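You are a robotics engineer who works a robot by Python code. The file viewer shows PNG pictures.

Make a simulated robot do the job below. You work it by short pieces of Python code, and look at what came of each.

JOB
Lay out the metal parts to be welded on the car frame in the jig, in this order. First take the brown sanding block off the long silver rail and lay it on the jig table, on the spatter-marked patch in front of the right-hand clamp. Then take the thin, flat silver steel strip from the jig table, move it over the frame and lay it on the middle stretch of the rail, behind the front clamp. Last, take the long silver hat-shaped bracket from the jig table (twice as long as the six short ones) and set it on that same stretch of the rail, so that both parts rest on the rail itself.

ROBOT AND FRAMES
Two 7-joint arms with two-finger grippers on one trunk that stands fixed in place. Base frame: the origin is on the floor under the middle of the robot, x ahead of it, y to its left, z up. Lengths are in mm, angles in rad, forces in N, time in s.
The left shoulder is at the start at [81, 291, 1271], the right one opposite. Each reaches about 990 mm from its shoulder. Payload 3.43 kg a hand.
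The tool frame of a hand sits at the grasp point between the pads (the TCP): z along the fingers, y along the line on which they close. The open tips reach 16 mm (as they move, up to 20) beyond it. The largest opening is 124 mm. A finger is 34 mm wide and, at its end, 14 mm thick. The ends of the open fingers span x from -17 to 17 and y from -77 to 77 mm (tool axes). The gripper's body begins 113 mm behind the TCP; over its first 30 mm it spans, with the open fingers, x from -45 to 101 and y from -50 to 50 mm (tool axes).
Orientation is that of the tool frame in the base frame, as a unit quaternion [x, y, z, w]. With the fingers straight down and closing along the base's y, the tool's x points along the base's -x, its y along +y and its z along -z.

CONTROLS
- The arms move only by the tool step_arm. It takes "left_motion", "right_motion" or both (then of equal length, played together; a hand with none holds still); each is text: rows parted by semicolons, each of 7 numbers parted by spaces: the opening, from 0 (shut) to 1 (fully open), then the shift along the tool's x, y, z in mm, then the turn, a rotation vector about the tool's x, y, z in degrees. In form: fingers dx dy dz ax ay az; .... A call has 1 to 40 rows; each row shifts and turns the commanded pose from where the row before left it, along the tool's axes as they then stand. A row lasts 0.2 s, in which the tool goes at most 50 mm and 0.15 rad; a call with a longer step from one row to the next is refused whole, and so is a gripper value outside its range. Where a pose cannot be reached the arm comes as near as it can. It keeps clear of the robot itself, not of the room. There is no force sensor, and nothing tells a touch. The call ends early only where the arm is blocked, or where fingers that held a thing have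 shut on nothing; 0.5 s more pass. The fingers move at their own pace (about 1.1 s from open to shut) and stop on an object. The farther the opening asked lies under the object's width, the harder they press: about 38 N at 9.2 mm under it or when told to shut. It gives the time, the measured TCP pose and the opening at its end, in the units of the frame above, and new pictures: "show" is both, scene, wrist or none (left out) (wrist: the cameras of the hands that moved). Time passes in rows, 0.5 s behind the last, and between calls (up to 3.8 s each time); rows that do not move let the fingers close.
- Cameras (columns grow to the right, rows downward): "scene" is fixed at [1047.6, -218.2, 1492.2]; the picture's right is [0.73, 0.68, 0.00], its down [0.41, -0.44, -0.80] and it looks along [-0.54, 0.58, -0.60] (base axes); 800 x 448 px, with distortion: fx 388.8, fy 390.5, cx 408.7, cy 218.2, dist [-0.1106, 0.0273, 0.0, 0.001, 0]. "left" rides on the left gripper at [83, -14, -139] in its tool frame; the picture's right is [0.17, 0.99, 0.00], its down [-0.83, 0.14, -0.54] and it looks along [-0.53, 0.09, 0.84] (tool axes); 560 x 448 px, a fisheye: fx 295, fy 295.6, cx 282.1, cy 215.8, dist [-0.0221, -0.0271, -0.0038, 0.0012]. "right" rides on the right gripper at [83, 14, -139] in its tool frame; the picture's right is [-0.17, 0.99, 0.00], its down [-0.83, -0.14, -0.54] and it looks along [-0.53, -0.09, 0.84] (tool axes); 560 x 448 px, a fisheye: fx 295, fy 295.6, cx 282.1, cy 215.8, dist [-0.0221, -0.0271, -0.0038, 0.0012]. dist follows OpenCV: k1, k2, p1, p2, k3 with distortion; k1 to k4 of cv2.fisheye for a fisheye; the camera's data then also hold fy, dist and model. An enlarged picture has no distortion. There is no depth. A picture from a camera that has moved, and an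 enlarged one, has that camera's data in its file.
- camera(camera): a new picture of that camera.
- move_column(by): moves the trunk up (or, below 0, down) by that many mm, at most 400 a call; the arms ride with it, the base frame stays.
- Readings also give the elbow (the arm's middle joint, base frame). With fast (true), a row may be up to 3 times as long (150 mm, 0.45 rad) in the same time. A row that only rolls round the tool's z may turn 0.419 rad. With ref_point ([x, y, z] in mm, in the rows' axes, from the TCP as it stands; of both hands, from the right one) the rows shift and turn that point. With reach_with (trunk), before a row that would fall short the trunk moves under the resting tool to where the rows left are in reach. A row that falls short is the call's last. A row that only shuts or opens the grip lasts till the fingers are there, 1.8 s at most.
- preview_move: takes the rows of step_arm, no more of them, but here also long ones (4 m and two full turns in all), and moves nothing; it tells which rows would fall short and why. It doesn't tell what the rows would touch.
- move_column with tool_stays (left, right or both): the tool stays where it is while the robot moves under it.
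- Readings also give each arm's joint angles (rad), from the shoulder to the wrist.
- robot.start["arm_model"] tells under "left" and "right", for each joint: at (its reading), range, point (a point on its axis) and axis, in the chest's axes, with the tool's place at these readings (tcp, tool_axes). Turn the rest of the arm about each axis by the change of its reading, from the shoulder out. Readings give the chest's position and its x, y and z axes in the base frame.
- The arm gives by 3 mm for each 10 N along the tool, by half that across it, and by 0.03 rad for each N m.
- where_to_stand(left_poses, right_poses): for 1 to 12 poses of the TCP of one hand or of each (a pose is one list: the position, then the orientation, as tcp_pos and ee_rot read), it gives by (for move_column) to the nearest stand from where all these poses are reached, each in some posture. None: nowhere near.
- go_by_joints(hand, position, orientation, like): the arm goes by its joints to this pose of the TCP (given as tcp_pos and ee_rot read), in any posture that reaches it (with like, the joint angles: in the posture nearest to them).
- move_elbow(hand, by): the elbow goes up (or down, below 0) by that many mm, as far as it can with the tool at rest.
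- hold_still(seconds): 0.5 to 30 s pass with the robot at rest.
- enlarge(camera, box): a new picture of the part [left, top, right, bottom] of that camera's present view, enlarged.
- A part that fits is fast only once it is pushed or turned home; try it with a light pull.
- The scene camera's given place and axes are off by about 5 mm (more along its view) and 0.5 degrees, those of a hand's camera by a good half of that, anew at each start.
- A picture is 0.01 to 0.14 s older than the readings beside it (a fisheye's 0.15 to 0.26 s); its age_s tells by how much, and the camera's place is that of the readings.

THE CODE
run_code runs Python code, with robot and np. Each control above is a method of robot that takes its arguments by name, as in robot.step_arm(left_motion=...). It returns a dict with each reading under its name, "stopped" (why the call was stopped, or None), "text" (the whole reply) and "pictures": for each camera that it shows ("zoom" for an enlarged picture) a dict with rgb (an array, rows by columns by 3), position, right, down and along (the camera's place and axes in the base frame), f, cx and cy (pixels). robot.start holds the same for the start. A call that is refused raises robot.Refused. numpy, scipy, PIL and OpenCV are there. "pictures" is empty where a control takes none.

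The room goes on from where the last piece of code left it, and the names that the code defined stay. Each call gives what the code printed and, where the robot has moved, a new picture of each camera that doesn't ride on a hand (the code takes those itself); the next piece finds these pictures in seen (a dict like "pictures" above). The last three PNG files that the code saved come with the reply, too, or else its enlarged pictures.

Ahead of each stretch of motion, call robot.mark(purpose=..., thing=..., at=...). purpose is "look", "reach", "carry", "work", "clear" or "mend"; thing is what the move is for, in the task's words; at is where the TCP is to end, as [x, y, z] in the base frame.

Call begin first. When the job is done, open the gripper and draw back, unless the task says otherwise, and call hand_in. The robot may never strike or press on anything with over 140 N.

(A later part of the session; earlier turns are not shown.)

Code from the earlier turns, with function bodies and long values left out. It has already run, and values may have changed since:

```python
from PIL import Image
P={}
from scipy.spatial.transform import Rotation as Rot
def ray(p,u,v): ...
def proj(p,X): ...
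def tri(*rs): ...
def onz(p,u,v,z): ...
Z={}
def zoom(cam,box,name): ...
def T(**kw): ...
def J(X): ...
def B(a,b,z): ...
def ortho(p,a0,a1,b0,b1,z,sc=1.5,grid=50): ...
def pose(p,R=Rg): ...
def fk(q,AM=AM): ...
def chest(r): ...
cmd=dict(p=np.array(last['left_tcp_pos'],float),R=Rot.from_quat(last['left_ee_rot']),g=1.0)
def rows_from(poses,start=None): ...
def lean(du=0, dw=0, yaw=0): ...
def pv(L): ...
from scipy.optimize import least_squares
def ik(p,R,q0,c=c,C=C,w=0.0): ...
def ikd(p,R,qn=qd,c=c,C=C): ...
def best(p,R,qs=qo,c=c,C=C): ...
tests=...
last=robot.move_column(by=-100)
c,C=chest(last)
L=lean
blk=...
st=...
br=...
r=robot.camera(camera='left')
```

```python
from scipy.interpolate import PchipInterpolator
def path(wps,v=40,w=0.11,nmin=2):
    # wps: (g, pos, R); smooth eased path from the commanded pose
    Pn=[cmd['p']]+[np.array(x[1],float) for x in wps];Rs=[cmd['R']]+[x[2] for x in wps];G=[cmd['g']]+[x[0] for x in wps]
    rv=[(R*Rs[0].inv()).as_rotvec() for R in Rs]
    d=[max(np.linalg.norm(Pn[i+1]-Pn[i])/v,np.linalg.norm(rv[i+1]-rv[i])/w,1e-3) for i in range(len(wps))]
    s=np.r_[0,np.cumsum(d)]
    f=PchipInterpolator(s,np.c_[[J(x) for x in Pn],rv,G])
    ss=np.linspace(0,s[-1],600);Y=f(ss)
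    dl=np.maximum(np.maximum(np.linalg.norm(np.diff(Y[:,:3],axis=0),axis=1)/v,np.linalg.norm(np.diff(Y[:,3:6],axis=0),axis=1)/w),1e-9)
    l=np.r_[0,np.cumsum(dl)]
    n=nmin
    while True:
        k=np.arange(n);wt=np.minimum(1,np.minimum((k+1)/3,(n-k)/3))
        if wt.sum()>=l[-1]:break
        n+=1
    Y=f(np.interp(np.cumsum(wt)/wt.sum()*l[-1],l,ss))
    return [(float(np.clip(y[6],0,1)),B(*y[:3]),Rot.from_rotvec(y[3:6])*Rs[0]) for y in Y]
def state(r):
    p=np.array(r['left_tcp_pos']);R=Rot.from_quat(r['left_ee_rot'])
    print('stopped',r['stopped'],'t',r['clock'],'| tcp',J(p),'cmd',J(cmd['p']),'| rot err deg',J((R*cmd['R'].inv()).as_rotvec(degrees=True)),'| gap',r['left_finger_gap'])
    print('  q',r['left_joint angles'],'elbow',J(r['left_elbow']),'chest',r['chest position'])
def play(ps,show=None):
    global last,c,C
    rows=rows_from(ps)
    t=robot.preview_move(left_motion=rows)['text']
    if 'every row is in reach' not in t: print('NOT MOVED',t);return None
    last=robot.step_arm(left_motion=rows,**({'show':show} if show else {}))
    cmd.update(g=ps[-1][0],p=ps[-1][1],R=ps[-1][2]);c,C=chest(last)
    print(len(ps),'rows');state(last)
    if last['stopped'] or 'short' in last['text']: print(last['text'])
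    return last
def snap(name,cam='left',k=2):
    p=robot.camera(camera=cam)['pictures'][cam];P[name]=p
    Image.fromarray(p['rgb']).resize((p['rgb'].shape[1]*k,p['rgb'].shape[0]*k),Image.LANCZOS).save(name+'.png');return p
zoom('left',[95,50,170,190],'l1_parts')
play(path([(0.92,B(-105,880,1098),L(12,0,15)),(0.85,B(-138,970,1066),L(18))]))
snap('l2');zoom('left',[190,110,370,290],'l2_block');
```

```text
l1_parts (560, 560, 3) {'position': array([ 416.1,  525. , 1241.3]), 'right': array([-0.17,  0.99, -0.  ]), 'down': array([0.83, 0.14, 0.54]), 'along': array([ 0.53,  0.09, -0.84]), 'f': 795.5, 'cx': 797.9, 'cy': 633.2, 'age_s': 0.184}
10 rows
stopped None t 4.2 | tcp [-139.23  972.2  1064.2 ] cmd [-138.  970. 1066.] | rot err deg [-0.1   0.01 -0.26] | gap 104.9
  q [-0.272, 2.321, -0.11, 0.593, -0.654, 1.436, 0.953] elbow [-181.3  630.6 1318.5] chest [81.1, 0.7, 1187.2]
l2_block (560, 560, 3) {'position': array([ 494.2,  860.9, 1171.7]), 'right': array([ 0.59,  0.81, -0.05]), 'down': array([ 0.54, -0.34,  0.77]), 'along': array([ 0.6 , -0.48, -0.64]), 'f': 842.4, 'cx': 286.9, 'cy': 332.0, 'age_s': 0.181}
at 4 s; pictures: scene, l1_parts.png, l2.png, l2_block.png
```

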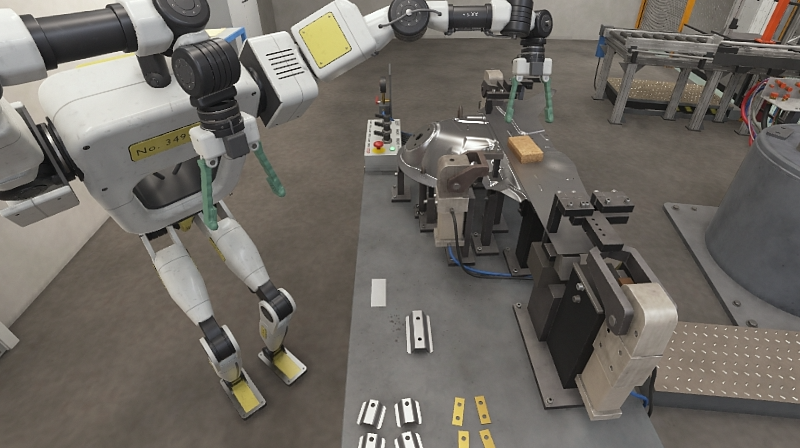

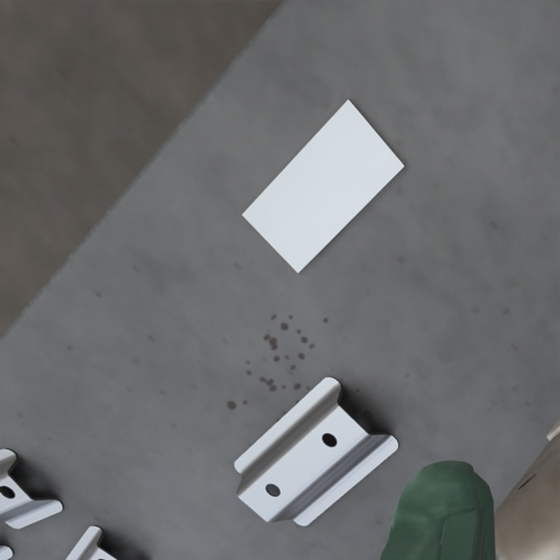

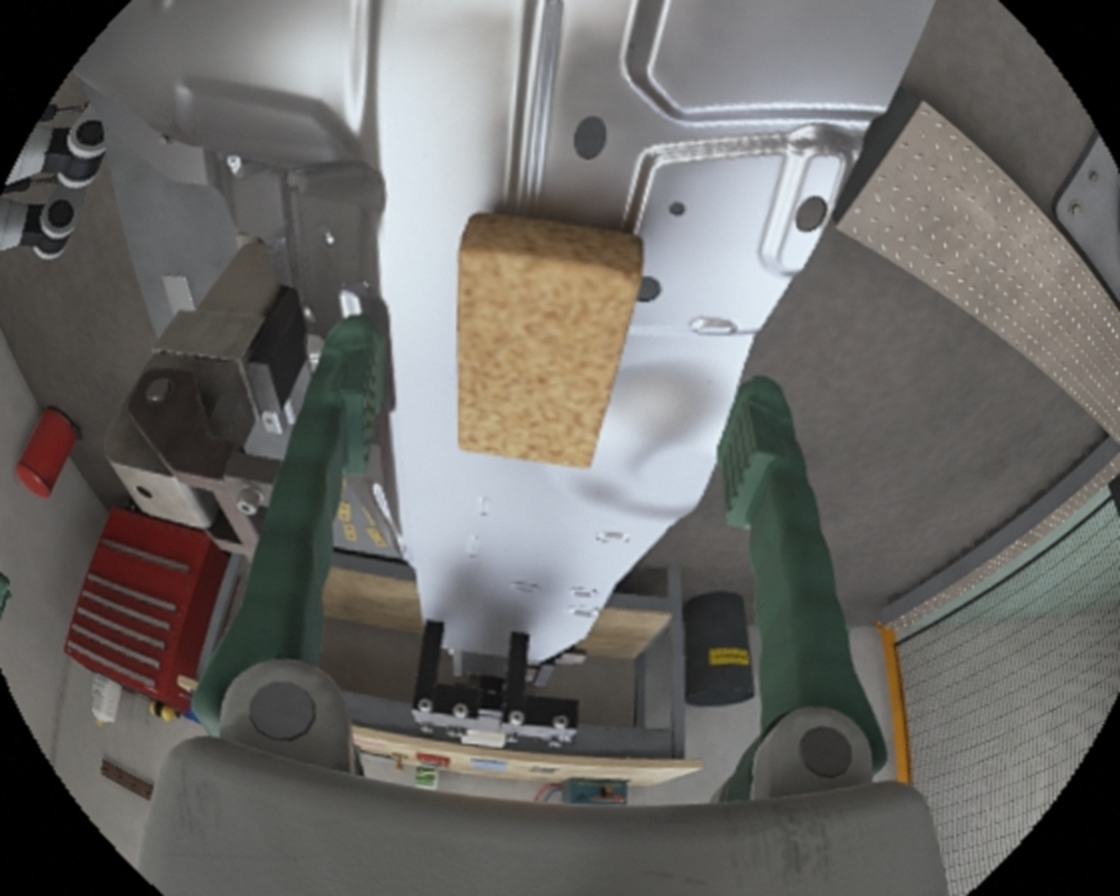

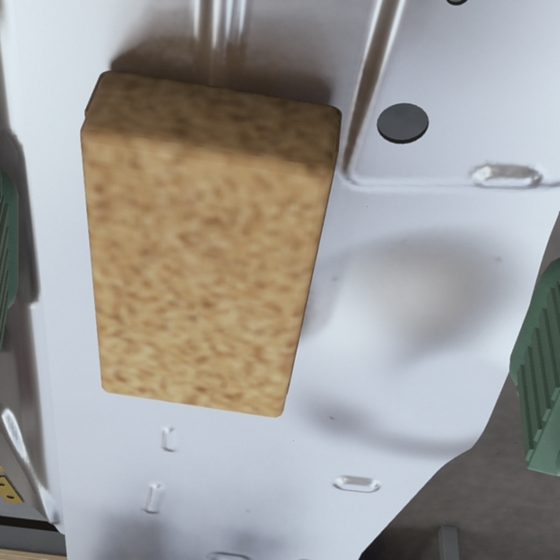

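```python
zoom('scene',[470,90,590,210],'s_rail2')
for n,(u,v,z) in dict(bl=(102,71,980),br=(342,108,980),tl=(82,130,1010),tr=(335,170,1010),fl=(103,391,1010),fr=(283,417,1010)).items(): print(n,J(onz(Z['l2_block'],u,v,z)))
for k,v in {'slot1':dict(s_rail=(415,325),l_rail=(274,227),l2_block=(169,439)),'slot2':dict(s_rail=(433,365),l_rail=(187,264),l2_block=(155,498)),'slot3':dict(s_rail=(543,334),l_rail=(321,328),l2_block=(357,484))}.items():
    x,e=T(**v);print(k,J(x),np.round(e,1))
zoom('scene',[430,60,640,260],'s_railbig2')
Image.fromarray(Z['s_rail2']['rgb']).save('s_rail2b.png')
Image.fromarray(np.vstack([ortho(Z['s_railbig2'],-300,250,850,1100,980,2),ortho(P['l2'],-300,250,850,1100,980,2)])).save('o_rail.png')
```

```text
s_rail2 (448, 800, 3) {'position': array([1047.6, -218.2, 1492.2]), 'right': array([0.73, 0.68, 0.  ]), 'down': array([ 0.41, -0.44, -0.8 ]), 'along': array([-0.54,  0.58, -0.6 ]), 'f': 1404.9, 'cx': -50.1, 'cy': 477.5, 'age_s': 0.047}
bl [-124.79  920.02  980.  ]
br [-125.54  984.29  980.  ]
tl [-128.64  921.05 1010.  ]
tr [-128.62  982.2  1010.  ]
fl [ -20.97  924.71 1010.  ]
fr [ -19.53  986.11 1010.  ]
slot1 [ 51.23 946.86 980.7 ] [0.9 1.2 0.6]
slot2 [105.11 942.39 980.99] [0.2 0.3 0.2]
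slot3 [  68.94 1031.49  981.02] [0.2 0.3 0.4]
s_railbig2 (448, 800, 3) {'position': array([1047.6, -218.2, 1492.2]), 'right': array([0.73, 0.68, 0.  ]), 'down': array([ 0.41, -0.44, -0.8 ]), 'along': array([-0.54,  0.58, -0.6 ]), 'f': 830.9, 'cx': 116.3, 'cy': 355.5, 'age_s': 0.047}
at 4 s; pictures: s_railbig2.png, s_rail2b.png, o_rail.png
```

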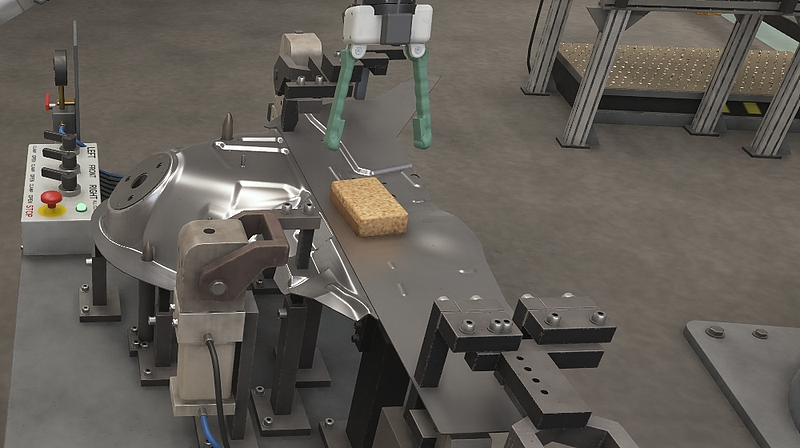

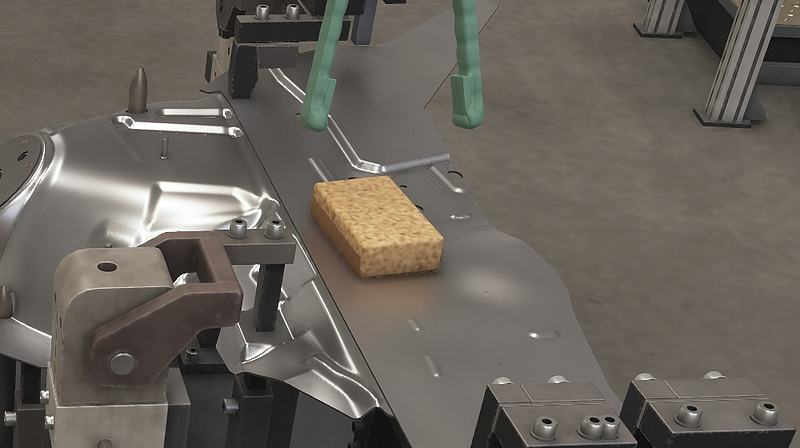

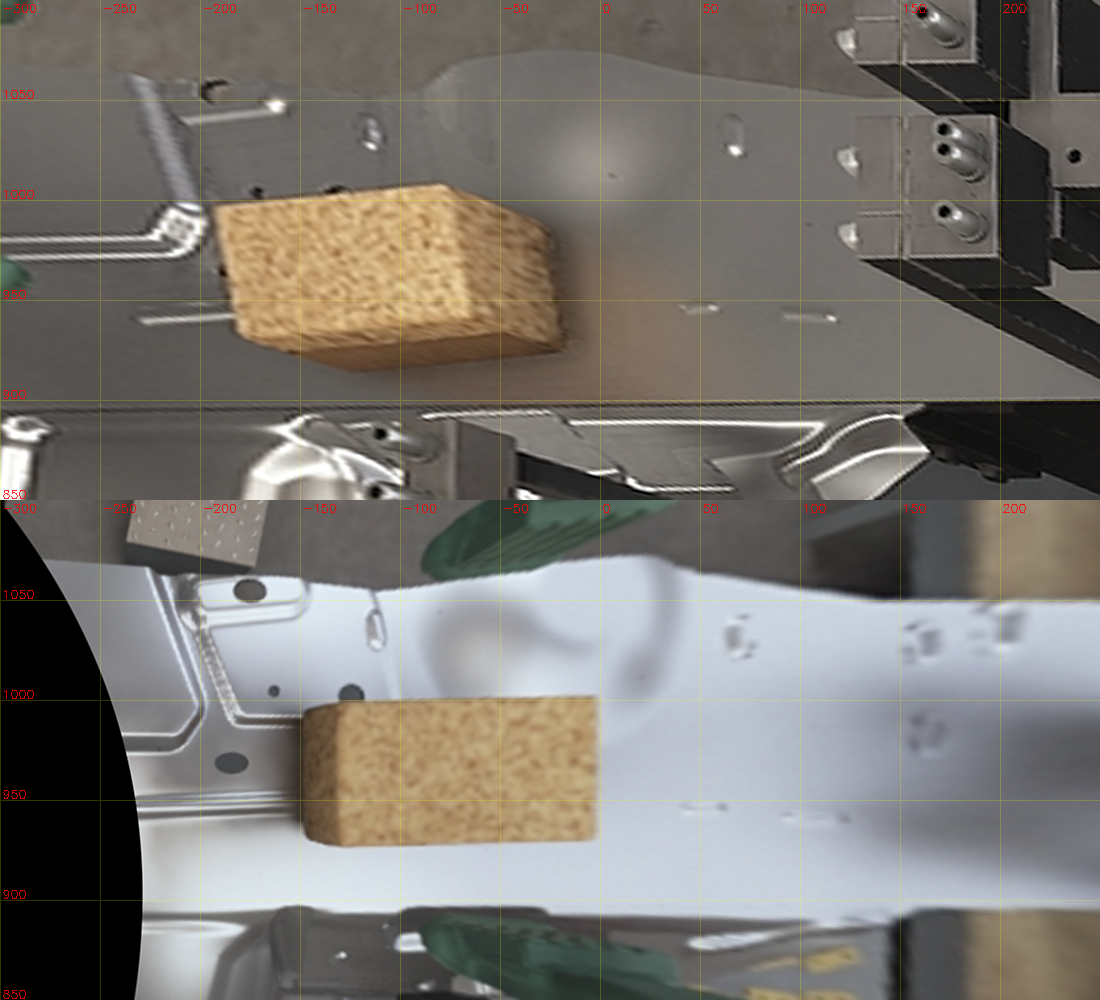

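```python
a1=zoom('left',[190,110,370,290],'l2_block2')
b1=zoom('scene',[470,90,590,210],'s_rail3')
print(np.abs(b1['rgb'].astype(float)-Z['s_rail2']['rgb'])[160:290,300:460].mean(),np.abs(b1['rgb'].astype(float)-Z['s_rail2']['rgb'])[300:400,300:460].mean())
a2=zoom('left',[190,110,370,290],'l2_block3')
print(np.abs(a1['rgb'].astype(float)-a2['rgb']).mean(),np.abs(a1['rgb'].astype(float)-Z['l2_block']['rgb']).mean())
```

```text
l2_block2 (560, 560, 3) {'position': array([ 494.2,  860.9, 1171.7]), 'right': array([ 0.59,  0.81, -0.05]), 'down': array([ 0.54, -0.34,  0.77]), 'along': array([ 0.6 , -0.48, -0.64]), 'f': 842.4, 'cx': 286.9, 'cy': 332.0, 'age_s': 0.181}
s_rail3 (448, 800, 3) {'position': array([1047.6, -218.2, 1492.2]), 'right': array([0.73, 0.68, 0.  ]), 'down': array([ 0.41, -0.44, -0.8 ]), 'along': array([-0.54,  0.58, -0.6 ]), 'f': 1404.9, 'cx': -50.1, 'cy': 477.5, 'age_s': 0.047}
0.8538141025641026 0.8623541666666666
l2_block3 (560, 560, 3) {'position': array([ 494.2,  860.9, 1171.7]), 'right': array([ 0.59,  0.81, -0.05]), 'down': array([ 0.54, -0.34,  0.77]), 'along': array([ 0.6 , -0.48, -0.64]), 'f': 842.4, 'cx': 286.9, 'cy': 332.0, 'age_s': 0.181}
4.134019982993197 2.4412521258503403
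at 4 s; pictures: l2_block2.png, s_rail3.png, l2_block3.png
```

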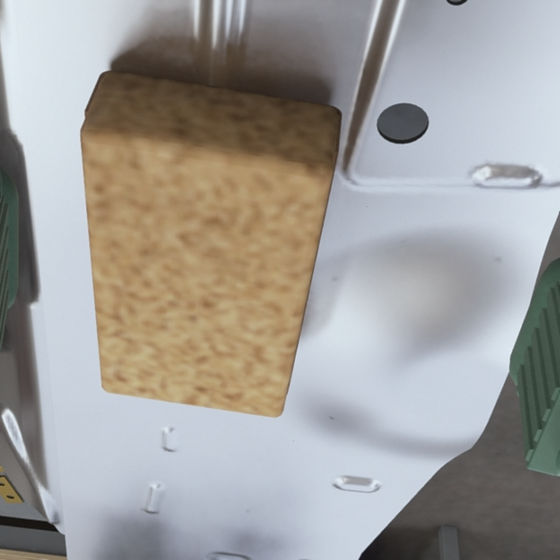

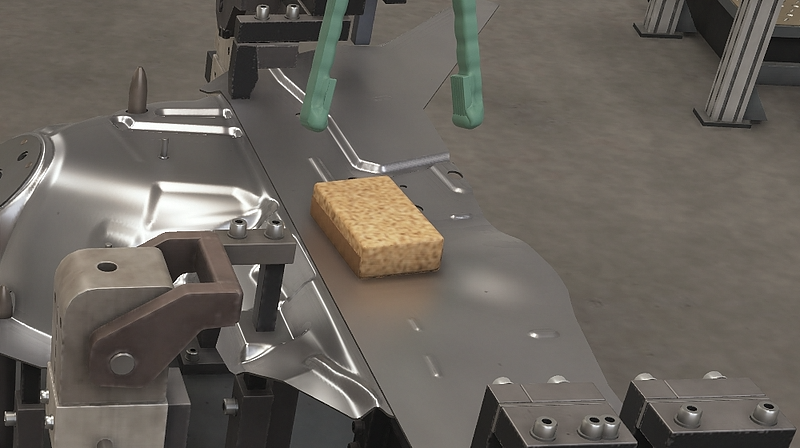

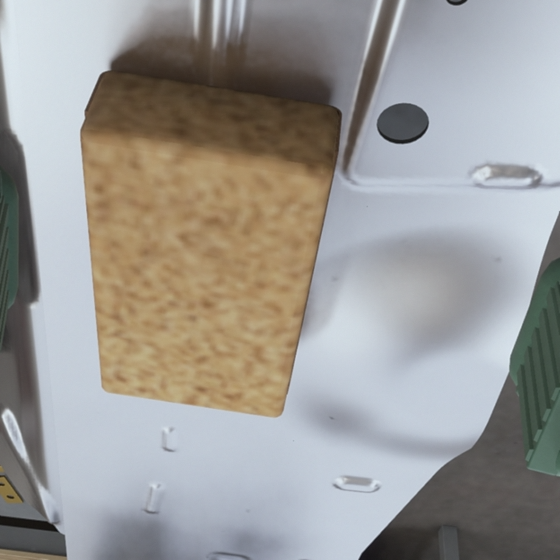

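```python
last=robot.hold_still(seconds=0.5);state(last)
zoom('left',[190,110,370,290],'l2_block2')
zoom('scene',[495,120,565,175],'s_blk');
```

```text
stopped None t 4.8 | tcp [-138.95  972.06 1064.5 ] cmd [-138.  970. 1066.] | rot err deg [ 0.01 -0.06 -0.02] | gap 104.9
  q [-0.267, 2.32, -0.106, 0.599, -0.66, 1.428, 0.951] elbow [-180.95  630.1  1320.6 ] chest [80.9, 0.5, 1187.2]
l2_block2 (560, 560, 3) {'position': array([ 493.5,  861.1, 1171.7]), 'right': array([ 0.59,  0.81, -0.05]), 'down': array([ 0.54, -0.34,  0.77]), 'along': array([ 0.6 , -0.48, -0.64]), 'f': 842.4, 'cx': 286.9, 'cy': 332.0, 'age_s': 0.156}
s_blk (448, 800, 3) {'position': array([1047.6, -218.2, 1492.2]), 'right': array([0.73, 0.68, 0.  ]), 'down': array([ 0.41, -0.44, -0.8 ]), 'along': array([-0.54,  0.58, -0.6 ]), 'f': 3060.1, 'cx': -571.1, 'cy': 788.3, 'age_s': 0.022}
at 5 s; pictures: scene, l2_block2.png, s_blk.png
```

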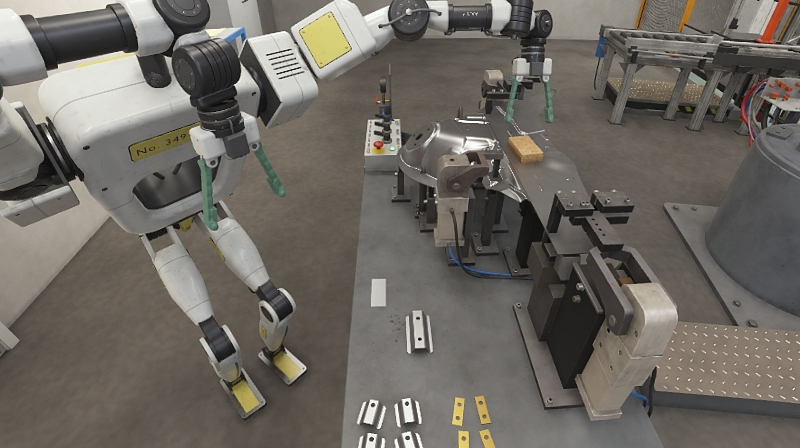

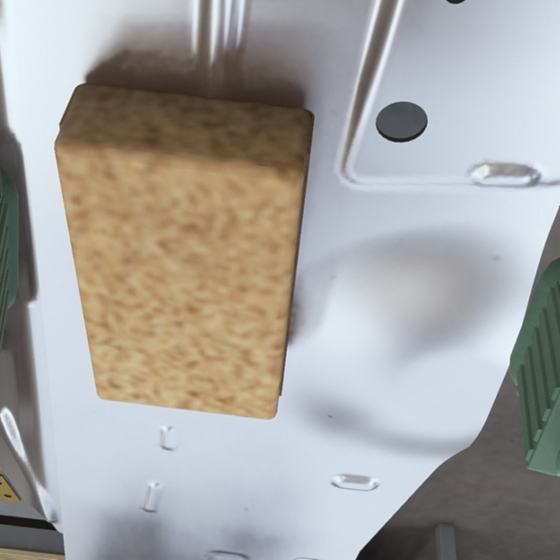

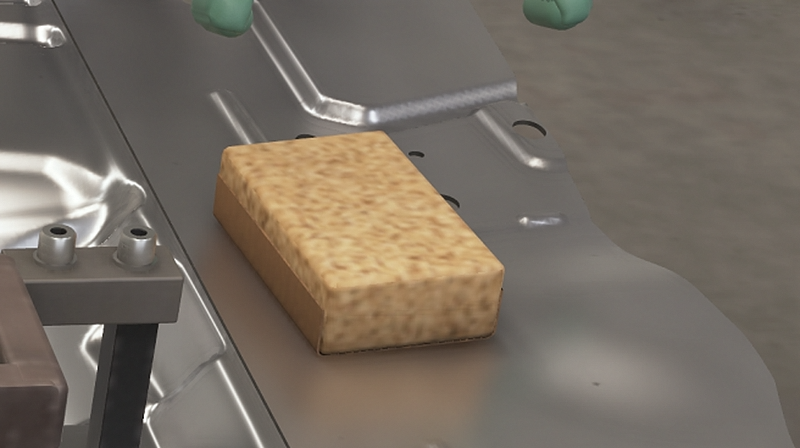

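```python
cs=[]
for k,v in {'LF':dict(s_blk=(224,147),l2_block2=(56,148)),'LB':dict(s_blk=(384,130),l2_block2=(307,171)),'RF':dict(s_blk=(327,291),l2_block2=(97,398)),'RB':dict(s_blk=(504,269),l2_block2=(276,420))}.items():
    x,e=T(**v);cs.append(J(x));print(k,J(x),np.round(e,1))
cs=np.array(cs);d=(cs[2]+cs[3]-cs[0]-cs[1]);print(cs.mean(0),np.degrees(np.arctan2(d[1],d[0])))
for n,(u,v,z) in dict(LF=(214,213,980),RF=(320,355,980),RB=(495,334,980)).items(): print(n,J(onz(Z['s_blk'],u,v,z)))
for n,(u,v,z) in dict(LF=(78,84,980),LB=(314,110,980)).items(): print(n,J(onz(Z['l2_block2'],u,v,z)))
b2=robot.enlarge(camera='scene',box=[470,90,590,210])['pictures']['zoom']
print(np.abs(b2['rgb'].astype(float)-Z['s_rail2']['rgb'])[160:290,300:460].mean())
```

```text
LF [-120.56  913.54 1007.78] [0.3 0.3]
LB [-127.88  974.54 1010.18] [0.9 0.9]
RF [ -11.7   921.57 1006.76] [0.1 0.1]
RB [ -18.38  983.31 1010.46] [0.5 0.5]
[ -69.63  948.24 1008.79] 4.399888238770463
LF [-123.53  914.68  980.  ]
RF [-16.02 924.98 980.  ]
RB [-28.44 989.37 980.  ]
LF [-119.9   913.39  980.  ]
LB [-123.83  976.87  980.  ]
0.8762179487179487
at 5 s; pictures: 189_zoom.png
```

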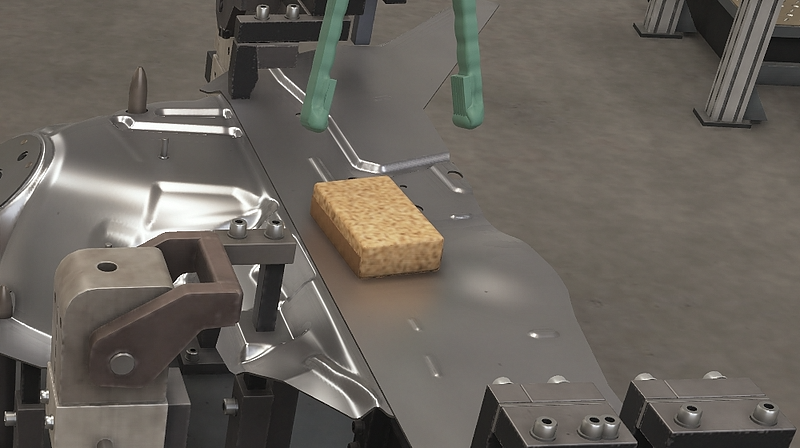

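```python
Rb=L(18,0,4.4)
robot.mark(purpose='reach',thing='brown sanding block',at=[float(x) for x in B(-73,947.5,1010.5)])
ps=path([(0.76,B(-86,947.5,1042),Rb),(0.72,B(-73,947.5,1010.5),Rb)],v=25)
ps.append((0.43,ps[-1][1],Rb))
play(ps)
snap('l3');zoom('scene',[495,110,575,175],'s_blk2');
```

```text
7 rows
stopped None t 7.6 | tcp [ -72.83  949.36 1010.4 ] cmd [ -73.   947.5 1010.5] | rot err deg [ 0.37  0.13 -0.1 ] | gap 62.0
  q [-0.182, 2.271, 0.129, 0.925, -0.813, 1.04, 1.038] elbow [-202.37  622.68 1330.3 ] chest [81.0, 0.6, 1187.2]
s_blk2 (448, 800, 3) {'position': array([1047.6, -218.2, 1492.2]), 'right': array([0.73, 0.68, 0.  ]), 'down': array([ 0.41, -0.44, -0.8 ]), 'along': array([-0.54,  0.58, -0.6 ]), 'f': 2579.5, 'cx': -454.7, 'cy': 734.9, 'age_s': 0.035}
at 8 s; pictures: scene, l3.png, s_blk2.png
```

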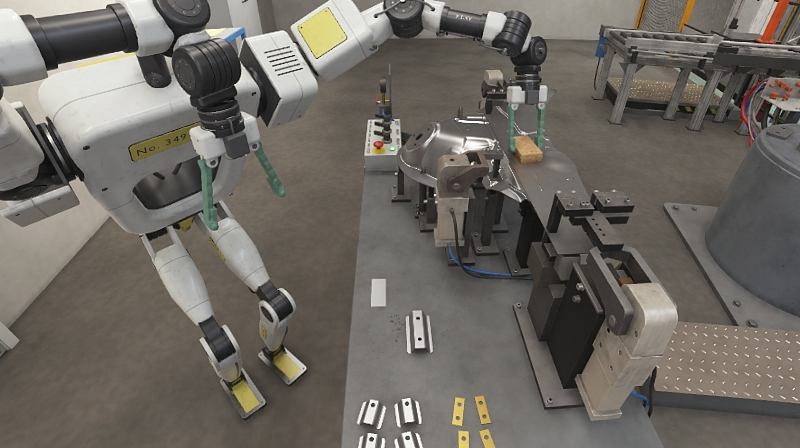

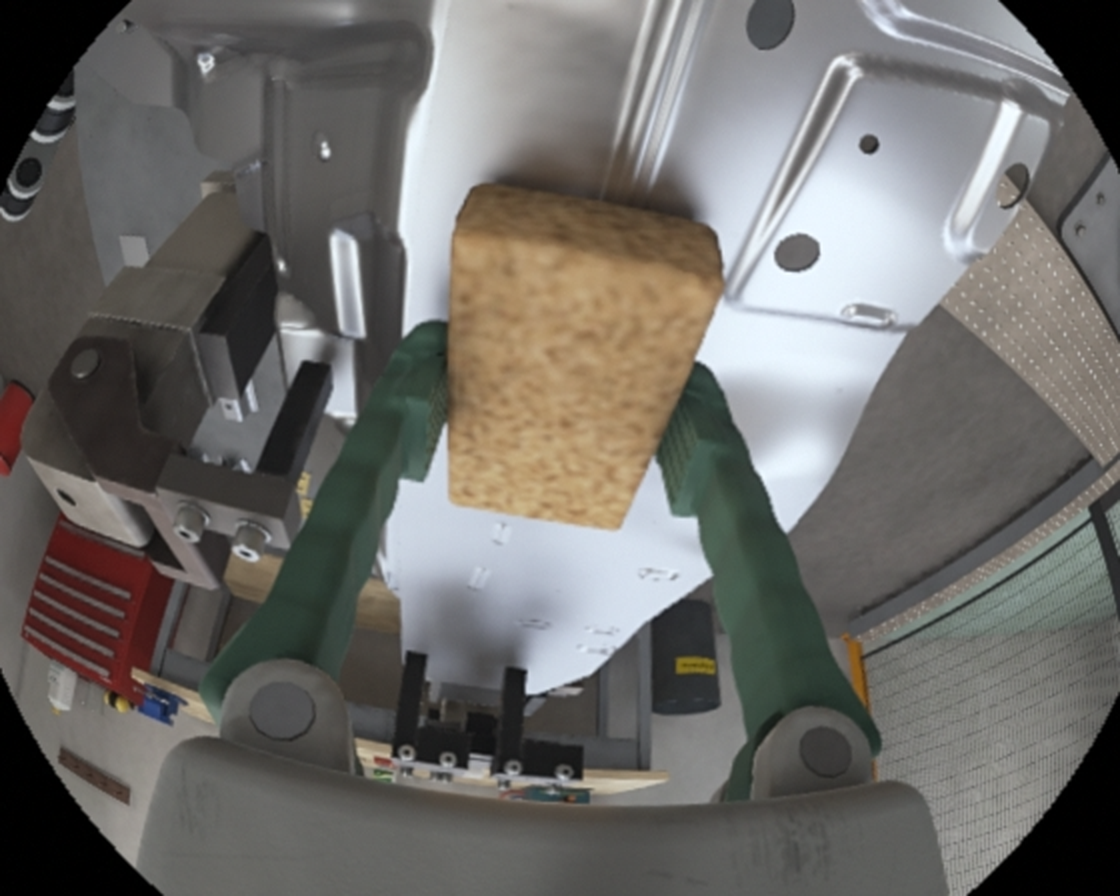

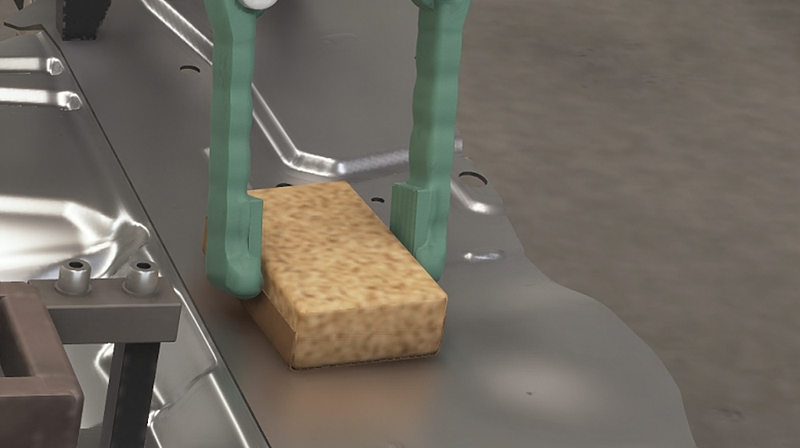

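```python
print('clamp', J(T(s_clamp=(305,237),l_clamp=(98,192))[0]), T(s_clamp=(305,237),l_clamp=(98,192))[1])
zoom('scene',[395,105,500,190],'s_tower')
print('tower hole',J(tri(ray(Z['s_railbig2'],140,181),ray(Z['l_lclamp'],152,268))[0]),'pin',J(tri(ray(Z['s_railbig2'],229,113),ray(Z['l_lclamp'],319,355))[0]))
def boxd(p,lo_,hi_): return np.linalg.norm(np.maximum(0,np.maximum(np.array(lo_)-p,p-np.array(hi_))),axis=-1)
def clear(q):
    pp=np.array([J(c+C@x) for x in fk(q)[2]])
    seg=np.vstack([np.linspace(pp[3],pp[4],20),np.linspace(pp[4],pp[5],5),np.linspace(pp[3],pp[5],20)])
    return boxd(seg,(-5,695,700),(80,810,1025)).min().round(),pp[3].round(),pp[4].round()
for v,du in [((280,560,728),18),((172,530,718),0),((313,630,722),20),((313,630,722),28)]:
    print(v,du)
    for q3 in [0.6,1.0,1.3,1.7]:
        q,e=ikd(B(*v),L(du),np.array([-1.05,2.48,q3,1.8,-1,-.2,1.9]),c,C);print('  ',q,round(e,1),*clear(q))
```

```text
clamp [ 69.25 702.18 929.  ] [8.863701649049949, 8.86370164904976]
s_tower (448, 800, 3) {'position': array([1047.6, -218.2, 1492.2]), 'right': array([0.73, 0.68, 0.  ]), 'down': array([ 0.41, -0.44, -0.8 ]), 'along': array([-0.54,  0.58, -0.6 ]), 'f': 2018.1, 'cx': 195.4, 'cy': 593.7, 'age_s': 0.035}
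tower hole [-288.55  668.51  933.48] pin [-353.92  811.34 1016.05]
(280, 560, 728) 18
   [-0.88  2.55  0.96  1.83 -0.71 -0.19  1.95] 0.0 103.0 [ -36.  648. 1187.] [ 185.  574. 1038.]
   [-0.99  2.5   1.14  1.82 -0.84 -0.23  1.89] 0.0 95.0 [ -54.  652. 1155.] [ 186.  578. 1037.]
   [-1.09  2.47  1.28  1.81 -0.93 -0.27  1.84] 0.0 88.0 [ -65.  652. 1130.] [ 186.  581. 1036.]
   [-1.15  2.46  1.38  1.8  -1.   -0.29  1.81] 0.0 83.0 [ -71.  650. 1113.] [ 186.  583. 1036.]
(172, 530, 718) 0
   [-0.88  2.57  0.96  1.96 -1.02 -0.13  2.11] 0.0 118.0 [ -31.  646. 1189.] [ 177.  539. 1043.]
   [-0.94  2.53  1.07  1.95 -1.1  -0.15  2.08] 0.0 112.0 [ -43.  649. 1169.] [ 178.  541. 1042.]
   [-1.03  2.5   1.21  1.94 -1.21 -0.19  2.05] 0.0 103.0 [ -55.  651. 1144.] [ 179.  544. 1042.]
   [-1.15  2.47  1.38  1.92 -1.33 -0.24  2.02] 0.0 91.0 [ -67.  649. 1112.] [ 180.  547. 1041.]
(313, 630, 722) 20
   [-0.92  2.57  0.97  1.58 -0.66 -0.04  1.79] 0.0 71.0 [ -31.  646. 1176.] [ 202.  633. 1028.]
   [-1.    2.52  1.13  1.57 -0.76 -0.08  1.72] 0.0 63.0 [ -44.  649. 1151.] [ 203.  637. 1028.]
   [-1.09  2.5   1.27  1.56 -0.85 -0.13  1.66] 0.0 58.0 [ -55.  649. 1129.] [ 203.  640. 1027.]
   [-1.15  2.49  1.39  1.55 -0.92 -0.16  1.62] 0.0 57.0 [ -61.  648. 1112.] [ 203.  643. 1027.]
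(313, 630, 722) 28
   [-0.94  2.48  0.94  1.66 -0.48 -0.11  1.73] 0.0 56.0 [ -65.  654. 1168.] [ 162.  639. 1009.]
   [-1.05  2.43  1.13  1.65 -0.6  -0.15  1.65] 0.0 54.0 [ -82.  656. 1139.] [ 161.  642. 1009.]
   [-1.14  2.4   1.29  1.64 -0.69 -0.18  1.59] 0.0 51.0 [ -93.  654. 1116.] [ 161.  644. 1008.]
   [-1.15  2.4   1.31  1.64 -0.7  -0.18  1.58] 0.0 50.0 [ -95.  654. 1113.] [ 161.  645. 1008.]
at 8 s; pictures: s_tower.png
```

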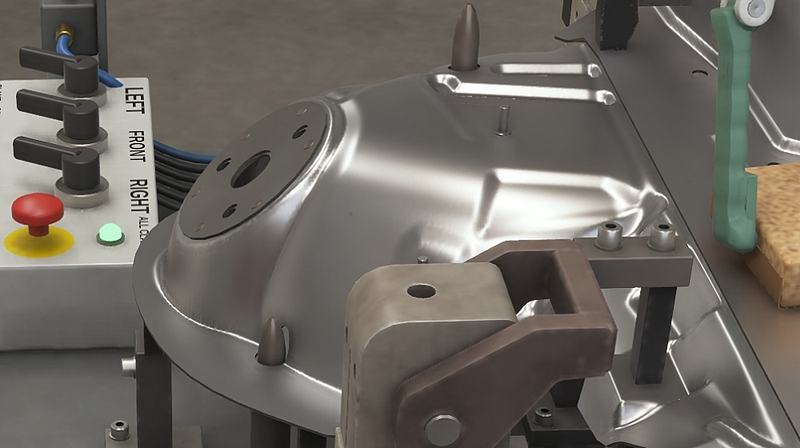

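```python
robot.mark(purpose='carry',thing='brown sanding block',at=[float(x) for x in B(281,559,729)])
g=0.43
ps=path([(g,B(-72,944,1070),Rb),(g,B(0,880,1105),L(18,0,3)),(g,B(150,730,1098),L(18,0,1)),(g,B(245,585,970),L(18)),(g,B(281,557,775),L(18))],v=42)
print(np.array([J(p[1]) for p in ps]).round()[:14])
play(ps)
snap('l4');zoom('scene',[300,130,520,360],'s_arm');zoom('left',[200,90,400,290],'l4z');
```

```text
[[ -73.  947. 1024.]
 [ -73.  946. 1051.]
 [ -62.  934. 1084.]
 [ -34.  910. 1099.]
 [  -4.  884. 1105.]
 [  25.  856. 1105.]
 [  55.  829. 1104.]
 [  84.  801. 1103.]
 [ 112.  773. 1101.]
 [ 139.  743. 1099.]
 [ 163.  712. 1094.]
 [ 184.  681. 1079.]
 [ 201.  652. 1058.]
 [ 217.  625. 1032.]]
22 rows
stopped None t 12.5 | tcp [280.72 558.76 775.9 ] cmd [281. 557. 775.] | rot err deg [0.32 0.08 0.07] | gap 62.0
  q [-0.794, 2.534, 0.979, 1.894, -0.778, -0.152, 2.005] elbow [ -44.9   647.07 1218.9 ] chest [80.2, 1.4, 1189.2]
s_arm (448, 800, 3) {'position': array([1047.6, -218.2, 1492.2]), 'right': array([0.73, 0.68, 0.  ]), 'down': array([ 0.41, -0.44, -0.8 ]), 'along': array([-0.54,  0.58, -0.6 ]), 'f': 745.2, 'cx': 397.6, 'cy': 170.7, 'age_s': 0.05}
l4z (560, 560, 3) {'position': array([498.2, 272.3, 881.1]), 'right': array([ 0.58,  0.81, -0.05]), 'down': array([ 0.54, -0.34,  0.77]), 'along': array([ 0.61, -0.48, -0.64]), 'f': 730.7, 'cx': 224.6, 'cy': 358.3, 'age_s': 0.184}
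at 13 s; pictures: scene, l4.png, s_arm.png, l4z.png
```

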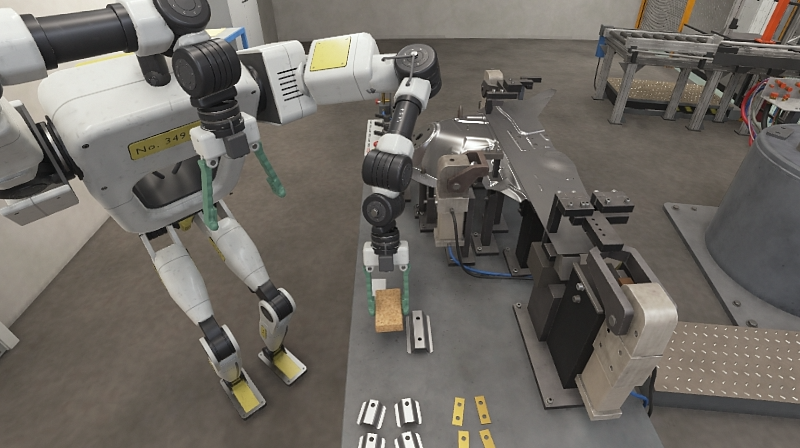

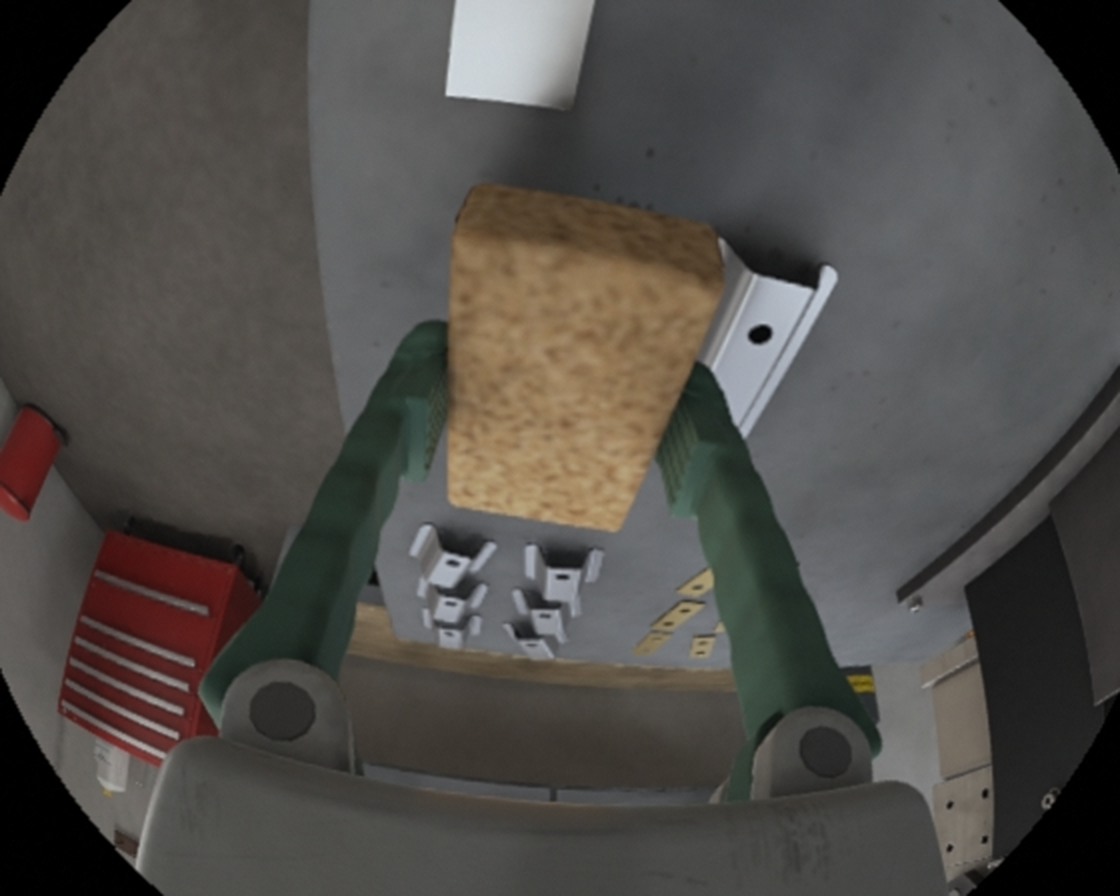

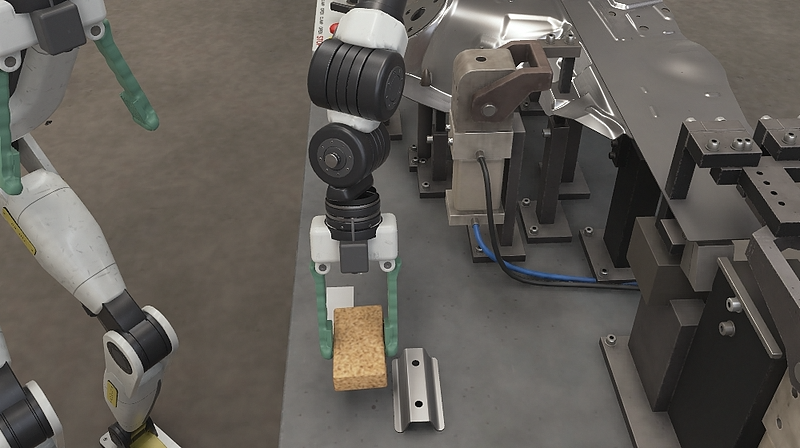

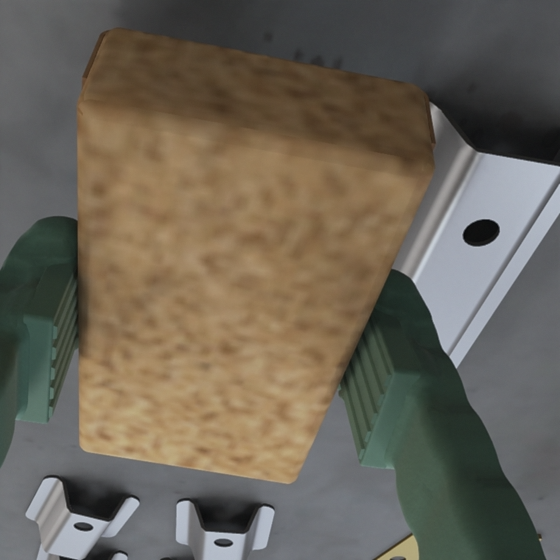

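```python
zoom('left',[215,5,345,100],'l4_strip');zoom('scene',[355,275,445,360],'s_hold');zoom('scene',[495,120,595,205],'s_mid2');
```

```text
l4_strip (560, 560, 3) {'position': array([498.2, 272.3, 881.1]), 'right': array([ 0.58,  0.81, -0.05]), 'down': array([ 0.54, -0.34,  0.77]), 'along': array([ 0.61, -0.48, -0.64]), 'f': 990.3, 'cx': 289.2, 'cy': 939.1, 'age_s': 0.184}
s_hold (448, 800, 3) {'position': array([1047.6, -218.2, 1492.2]), 'right': array([0.73, 0.68, 0.  ]), 'down': array([ 0.41, -0.44, -0.8 ]), 'along': array([-0.54,  0.58, -0.6 ]), 'f': 2003.0, 'cx': 445.9, 'cy': -291.9, 'age_s': 0.05}
s_mid2 (448, 800, 3) {'position': array([1047.6, -218.2, 1492.2]), 'right': array([0.73, 0.68, 0.  ]), 'down': array([ 0.41, -0.44, -0.8 ]), 'along': array([-0.54,  0.58, -0.6 ]), 'f': 1985.9, 'cx': -312.0, 'cy': 515.3, 'age_s': 0.05}
at 13 s; pictures: l4_strip.png, s_hold.png, s_mid2.png
```

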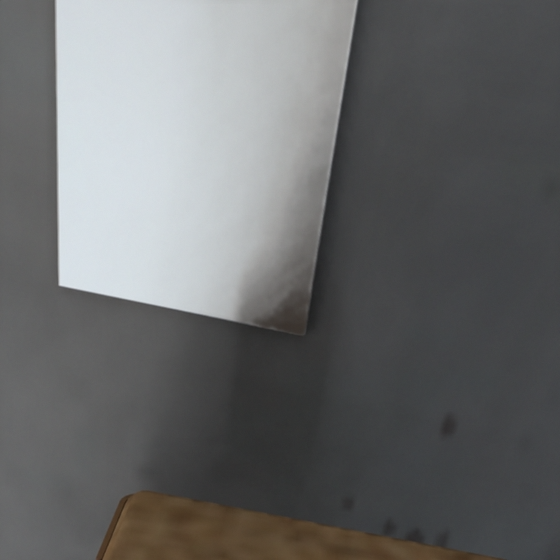

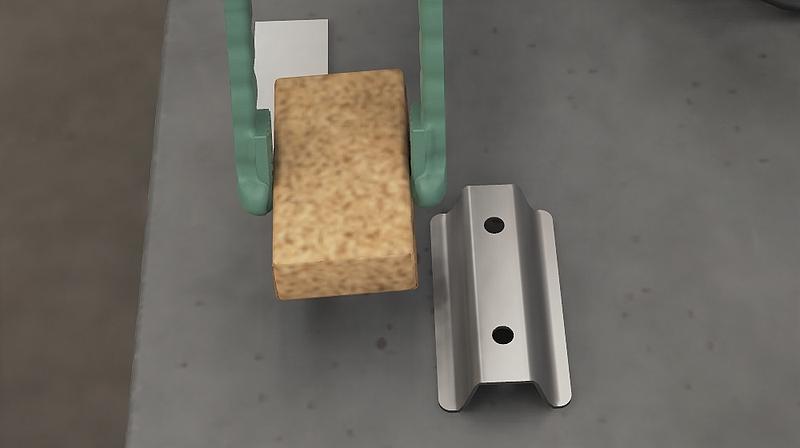

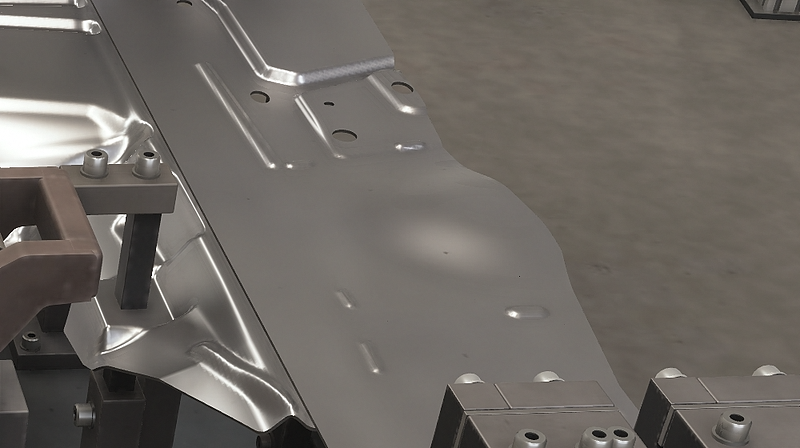

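```python
Z['P_l3']=P['l3'];Z['P_l2']=P['l2'];Z['P_l4']=P['l4']
obs={
'sTL':dict(s_parts=(276.5,61.5),l_parts=(342,139),r_parts=(299,98),l1_parts=(348.5,99),r1_parts=(170,251.5)),
'sTR':dict(s_parts=(339,60),l_parts=(389,198),r_parts=(343,142),l1_parts=(404,166),r1_parts=(203,286)),
'sBR':dict(s_patch=(277,98.5),l_parts=(291,294),r_parts=(216,283),l1_parts=(298,273),r1_parts=(100,395),l4_strip=(304.5,335)),
'sBL':dict(s_patch=(143,103),l_parts=(243,241),r_parts=(172,245),l1_parts=(242,214.5),r1_parts=(67,366),l4_strip=(59,285.5)),
'spot':dict(s_patch=(368,407),l_parts=(224,416),r_parts=(123,435),l1_parts=(231,405)),
'spot2':dict(s_patch=(369,124),l_parts=(313,337),r_parts=(233,321),l1_parts=(325.5,320),l4_strip=(449,425)),
'hole_near':dict(s_patch=(574.5,392.5),l_parts=(261,494),r_parts=(174.5,503.5),l1_parts=(272.5,490.5)),
'hole_far':dict(s_patch=(560,205.5),l_parts=(314.5,447.5),l1_parts=(329.5,440),l4z=(481,232.5)),
'slot1':dict(s_mid2=(345,299),l_rail=(274,227),l2_block2=(167,437.5),P_l3=(250.3,266.5)),
'slot2':dict(s_mid2=(370,358),l_rail=(187,264),l2_block2=(153,496),P_l3=(239.5,289)),
'slot3':dict(s_mid2=(527,312),l_rail=(321,328),l2_block2=(355,482),P_l3=(328.7,286.7)),
'holeM':dict(s_mid2=(344,135),l2_block2=(401.5,121.5),P_l3=(398.3,126)),
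'holeS':dict(s_mid2=(329,103.5),P_l3=(434.3,71.7)),
'holeL':dict(s_mid2=(259.5,97),P_l3=(385,10.5)),
'holeR':dict(s_mid2=(402.5,87.5),l_block=(384,338),P_l3=(506.7,92.5)),
'dome1':dict(s_mid2=(445,252.5),l2_block2=(330,416),l_rail=(388,272)),
'bolt1':dict(s_blk=(57,231),l_rail=(240,74),l_clamp=(435,468)),
'bolt2':dict(s_blk=(139,233),l_rail=(270,120),l_clamp=(469,521)),
}
def camof(k): return 's' if k.startswith('s') else ('r' if k.startswith('r') else 'l')
def corr(p,e):
    A=np.array([p['right'],p['down'],p['along']]).T
    u_,_,vt=np.linalg.svd(A);A=u_@vt
    q=dict(p);q['position']=np.array(p['position'])+A@e[:3]
    A=A@Rot.from_rotvec(e[3:]).as_matrix();q['right'],q['down'],q['along']=A.T;return q
def ba(obs):
    ks=list(obs);X0=np.array([T(**obs[k])[0] for k in ks])
    sig=np.r_[4,4,7,[.007]*3,2.2,2.2,4,[.004]*3,2.2,2.2,4,[.004]*3]
    nr={}
    for k in ks:
        for v,uv in obs[k].items():
            p=Z[v];A=np.array([p['right'],p['down'],p['along']]).T;o,d=ray(p,*uv);nr[k,v]=(o,A,np.linalg.solve(A,d))
    def f(x):
        E={cn:(x[6*i:6*i+3],Rot.from_rotvec(x[6*i+3:6*i+6]).as_matrix()) for i,cn in enumerate('slr')};out=[x[:18]/sig]
        for i,k in enumerate(ks):
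            Xp=x[18+3*i:21+3*i]
            for v in obs[k]:
                o,A,d=nr[k,v];t,Re=E[camof(v)];dd=A@Re@d;r_=Xp-(o+A@t)
                s_=np.hypot(0.3,np.linalg.norm(r_)*(0.0005 if camof(v)=='s' else 0.0015))
                out.append(np.cross(r_,dd)/s_)
        return np.concatenate(out)
    s=least_squares(f,np.r_[np.zeros(18),X0.ravel()],x_scale=np.r_[sig,np.ones(X0.size)])
    sd=np.sqrt(np.diag(np.linalg.inv(s.jac.T@s.jac)))
    E={cn:s.x[6*i:6*i+6] for i,cn in enumerate('slr')}
    print('chi2',2*s.cost,'n',len(nr))
    for cn in E:print(cn,E[cn][:3],np.degrees(E[cn][3:]))
    for i,k in enumerate(ks):print(k,J(s.x[18+3*i:21+3*i]),sd[18+3*i:21+3*i])
    return E
E=ba(obs)
def Zc(k): return corr(Z[k],E[camof(k)])
def Tc(**kw):
    x,e=tri(*[ray(Zc(k),*v) for k,v in kw.items()]);return J(x),np.round(e,1)
print('held block')
for v in [dict(s_hold=(276,79),l4z=(79,103)),dict(s_hold=(403,69),l4z=(434,168)),dict(s_hold=(273,264),l4z=(80,450)),dict(s_hold=(416,255),l4z=(296,484))]:print(Tc(**v))
```

```text
chi2 17.47621759363903 n 70
s [-1.81 -1.06  1.37] [0.19 0.04 0.5 ]
l [ 0.22 -0.31 -0.64] [ 0.15  0.21 -0.2 ]
r [0.09 0.58 2.99] [0.09 0.05 0.06]
sTL [120.83 509.01 703.43] [0.98 1.18 2.35]
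sTR [121.09 548.6  703.07] [0.98 1.18 2.32]
sBR [220.39 548.96 703.05] [0.95 1.1  2.23]
sBL [220.36 509.37 703.24] [0.93 1.12 2.23]
spot [328.49 574.   702.31] [1.12 1.19 2.23]
spot2 [230.31 576.14 701.82] [0.99 1.1  2.21]
hole_near [341.51 629.24 723.21] [1.13 1.17 2.17]
hole_far [279.69 629.18 722.86] [1.06 1.11 2.05]
slot1 [ 48.22 946.84 980.25] [0.79 1.23 1.9 ]
slot2 [102.48 942.53 979.8 ] [0.8  1.23 1.88]
slot3 [  66.04 1032.04  979.95] [0.85 1.25 1.91]
holeM [-127.91 1000.76  982.09] [0.9  1.15 2.06]
holeS [-166.53 1003.45  983.45] [0.97 1.16 2.18]
holeL [-185.25  968.46  979.92] [0.95 1.13 2.25]
holeR [-180.01 1051.3   986.26] [1.   1.28 2.15]
dome1 [  11.55 1009.77  984.03] [0.85 1.28 1.95]
bolt1 [  -2.93  825.09 1037.86] [0.8  1.14 2.01]
bolt2 [  -1.03  851.61 1037.33] [0.81 1.17 2.01]
held block
(array([228.56, 527.09, 773.7 ]), array([0., 0.]))
(array([227.5 , 587.7 , 776.04]), array([0.5, 0.5]))
(array([336.54, 528.59, 773.51]), array([0.1, 0.1]))
(array([336.42, 590.55, 775.53]), array([0.5, 0.5]))
at 13 s; pictures: none, as the robot has not moved
```

```python
Rp=L(18,-1.6,-0.8)
robot.mark(purpose='carry',thing='brown sanding block',at=[float(x) for x in B(285,555,730)])
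play(path([(0.43,B(285,555,745),Rp),(0.43,B(285,555,730),Rp)],v=15))
snap('l5');zoom('scene',[355,275,445,360],'s_put');
```

```text
6 rows
stopped None t 14.2 | tcp [285.03 557.27 728.2 ] cmd [285. 555. 730.] | rot err deg [-0.04 -0.04  0.04] | gap 62.0
  q [-0.887, 2.56, 0.951, 1.805, -0.693, -0.145, 1.93] elbow [ -33.23  644.46 1186.2 ] chest [79.9, 1.5, 1189.2]
s_put (448, 800, 3) {'position': array([1047.6, -218.2, 1492.2]), 'right': array([0.73, 0.68, 0.  ]), 'down': array([ 0.41, -0.44, -0.8 ]), 'along': array([-0.54,  0.58, -0.6 ]), 'f': 2003.0, 'cx': 445.9, 'cy': -291.9, 'age_s': 0.027}
at 14 s; pictures: scene, l5.png, s_put.png
```

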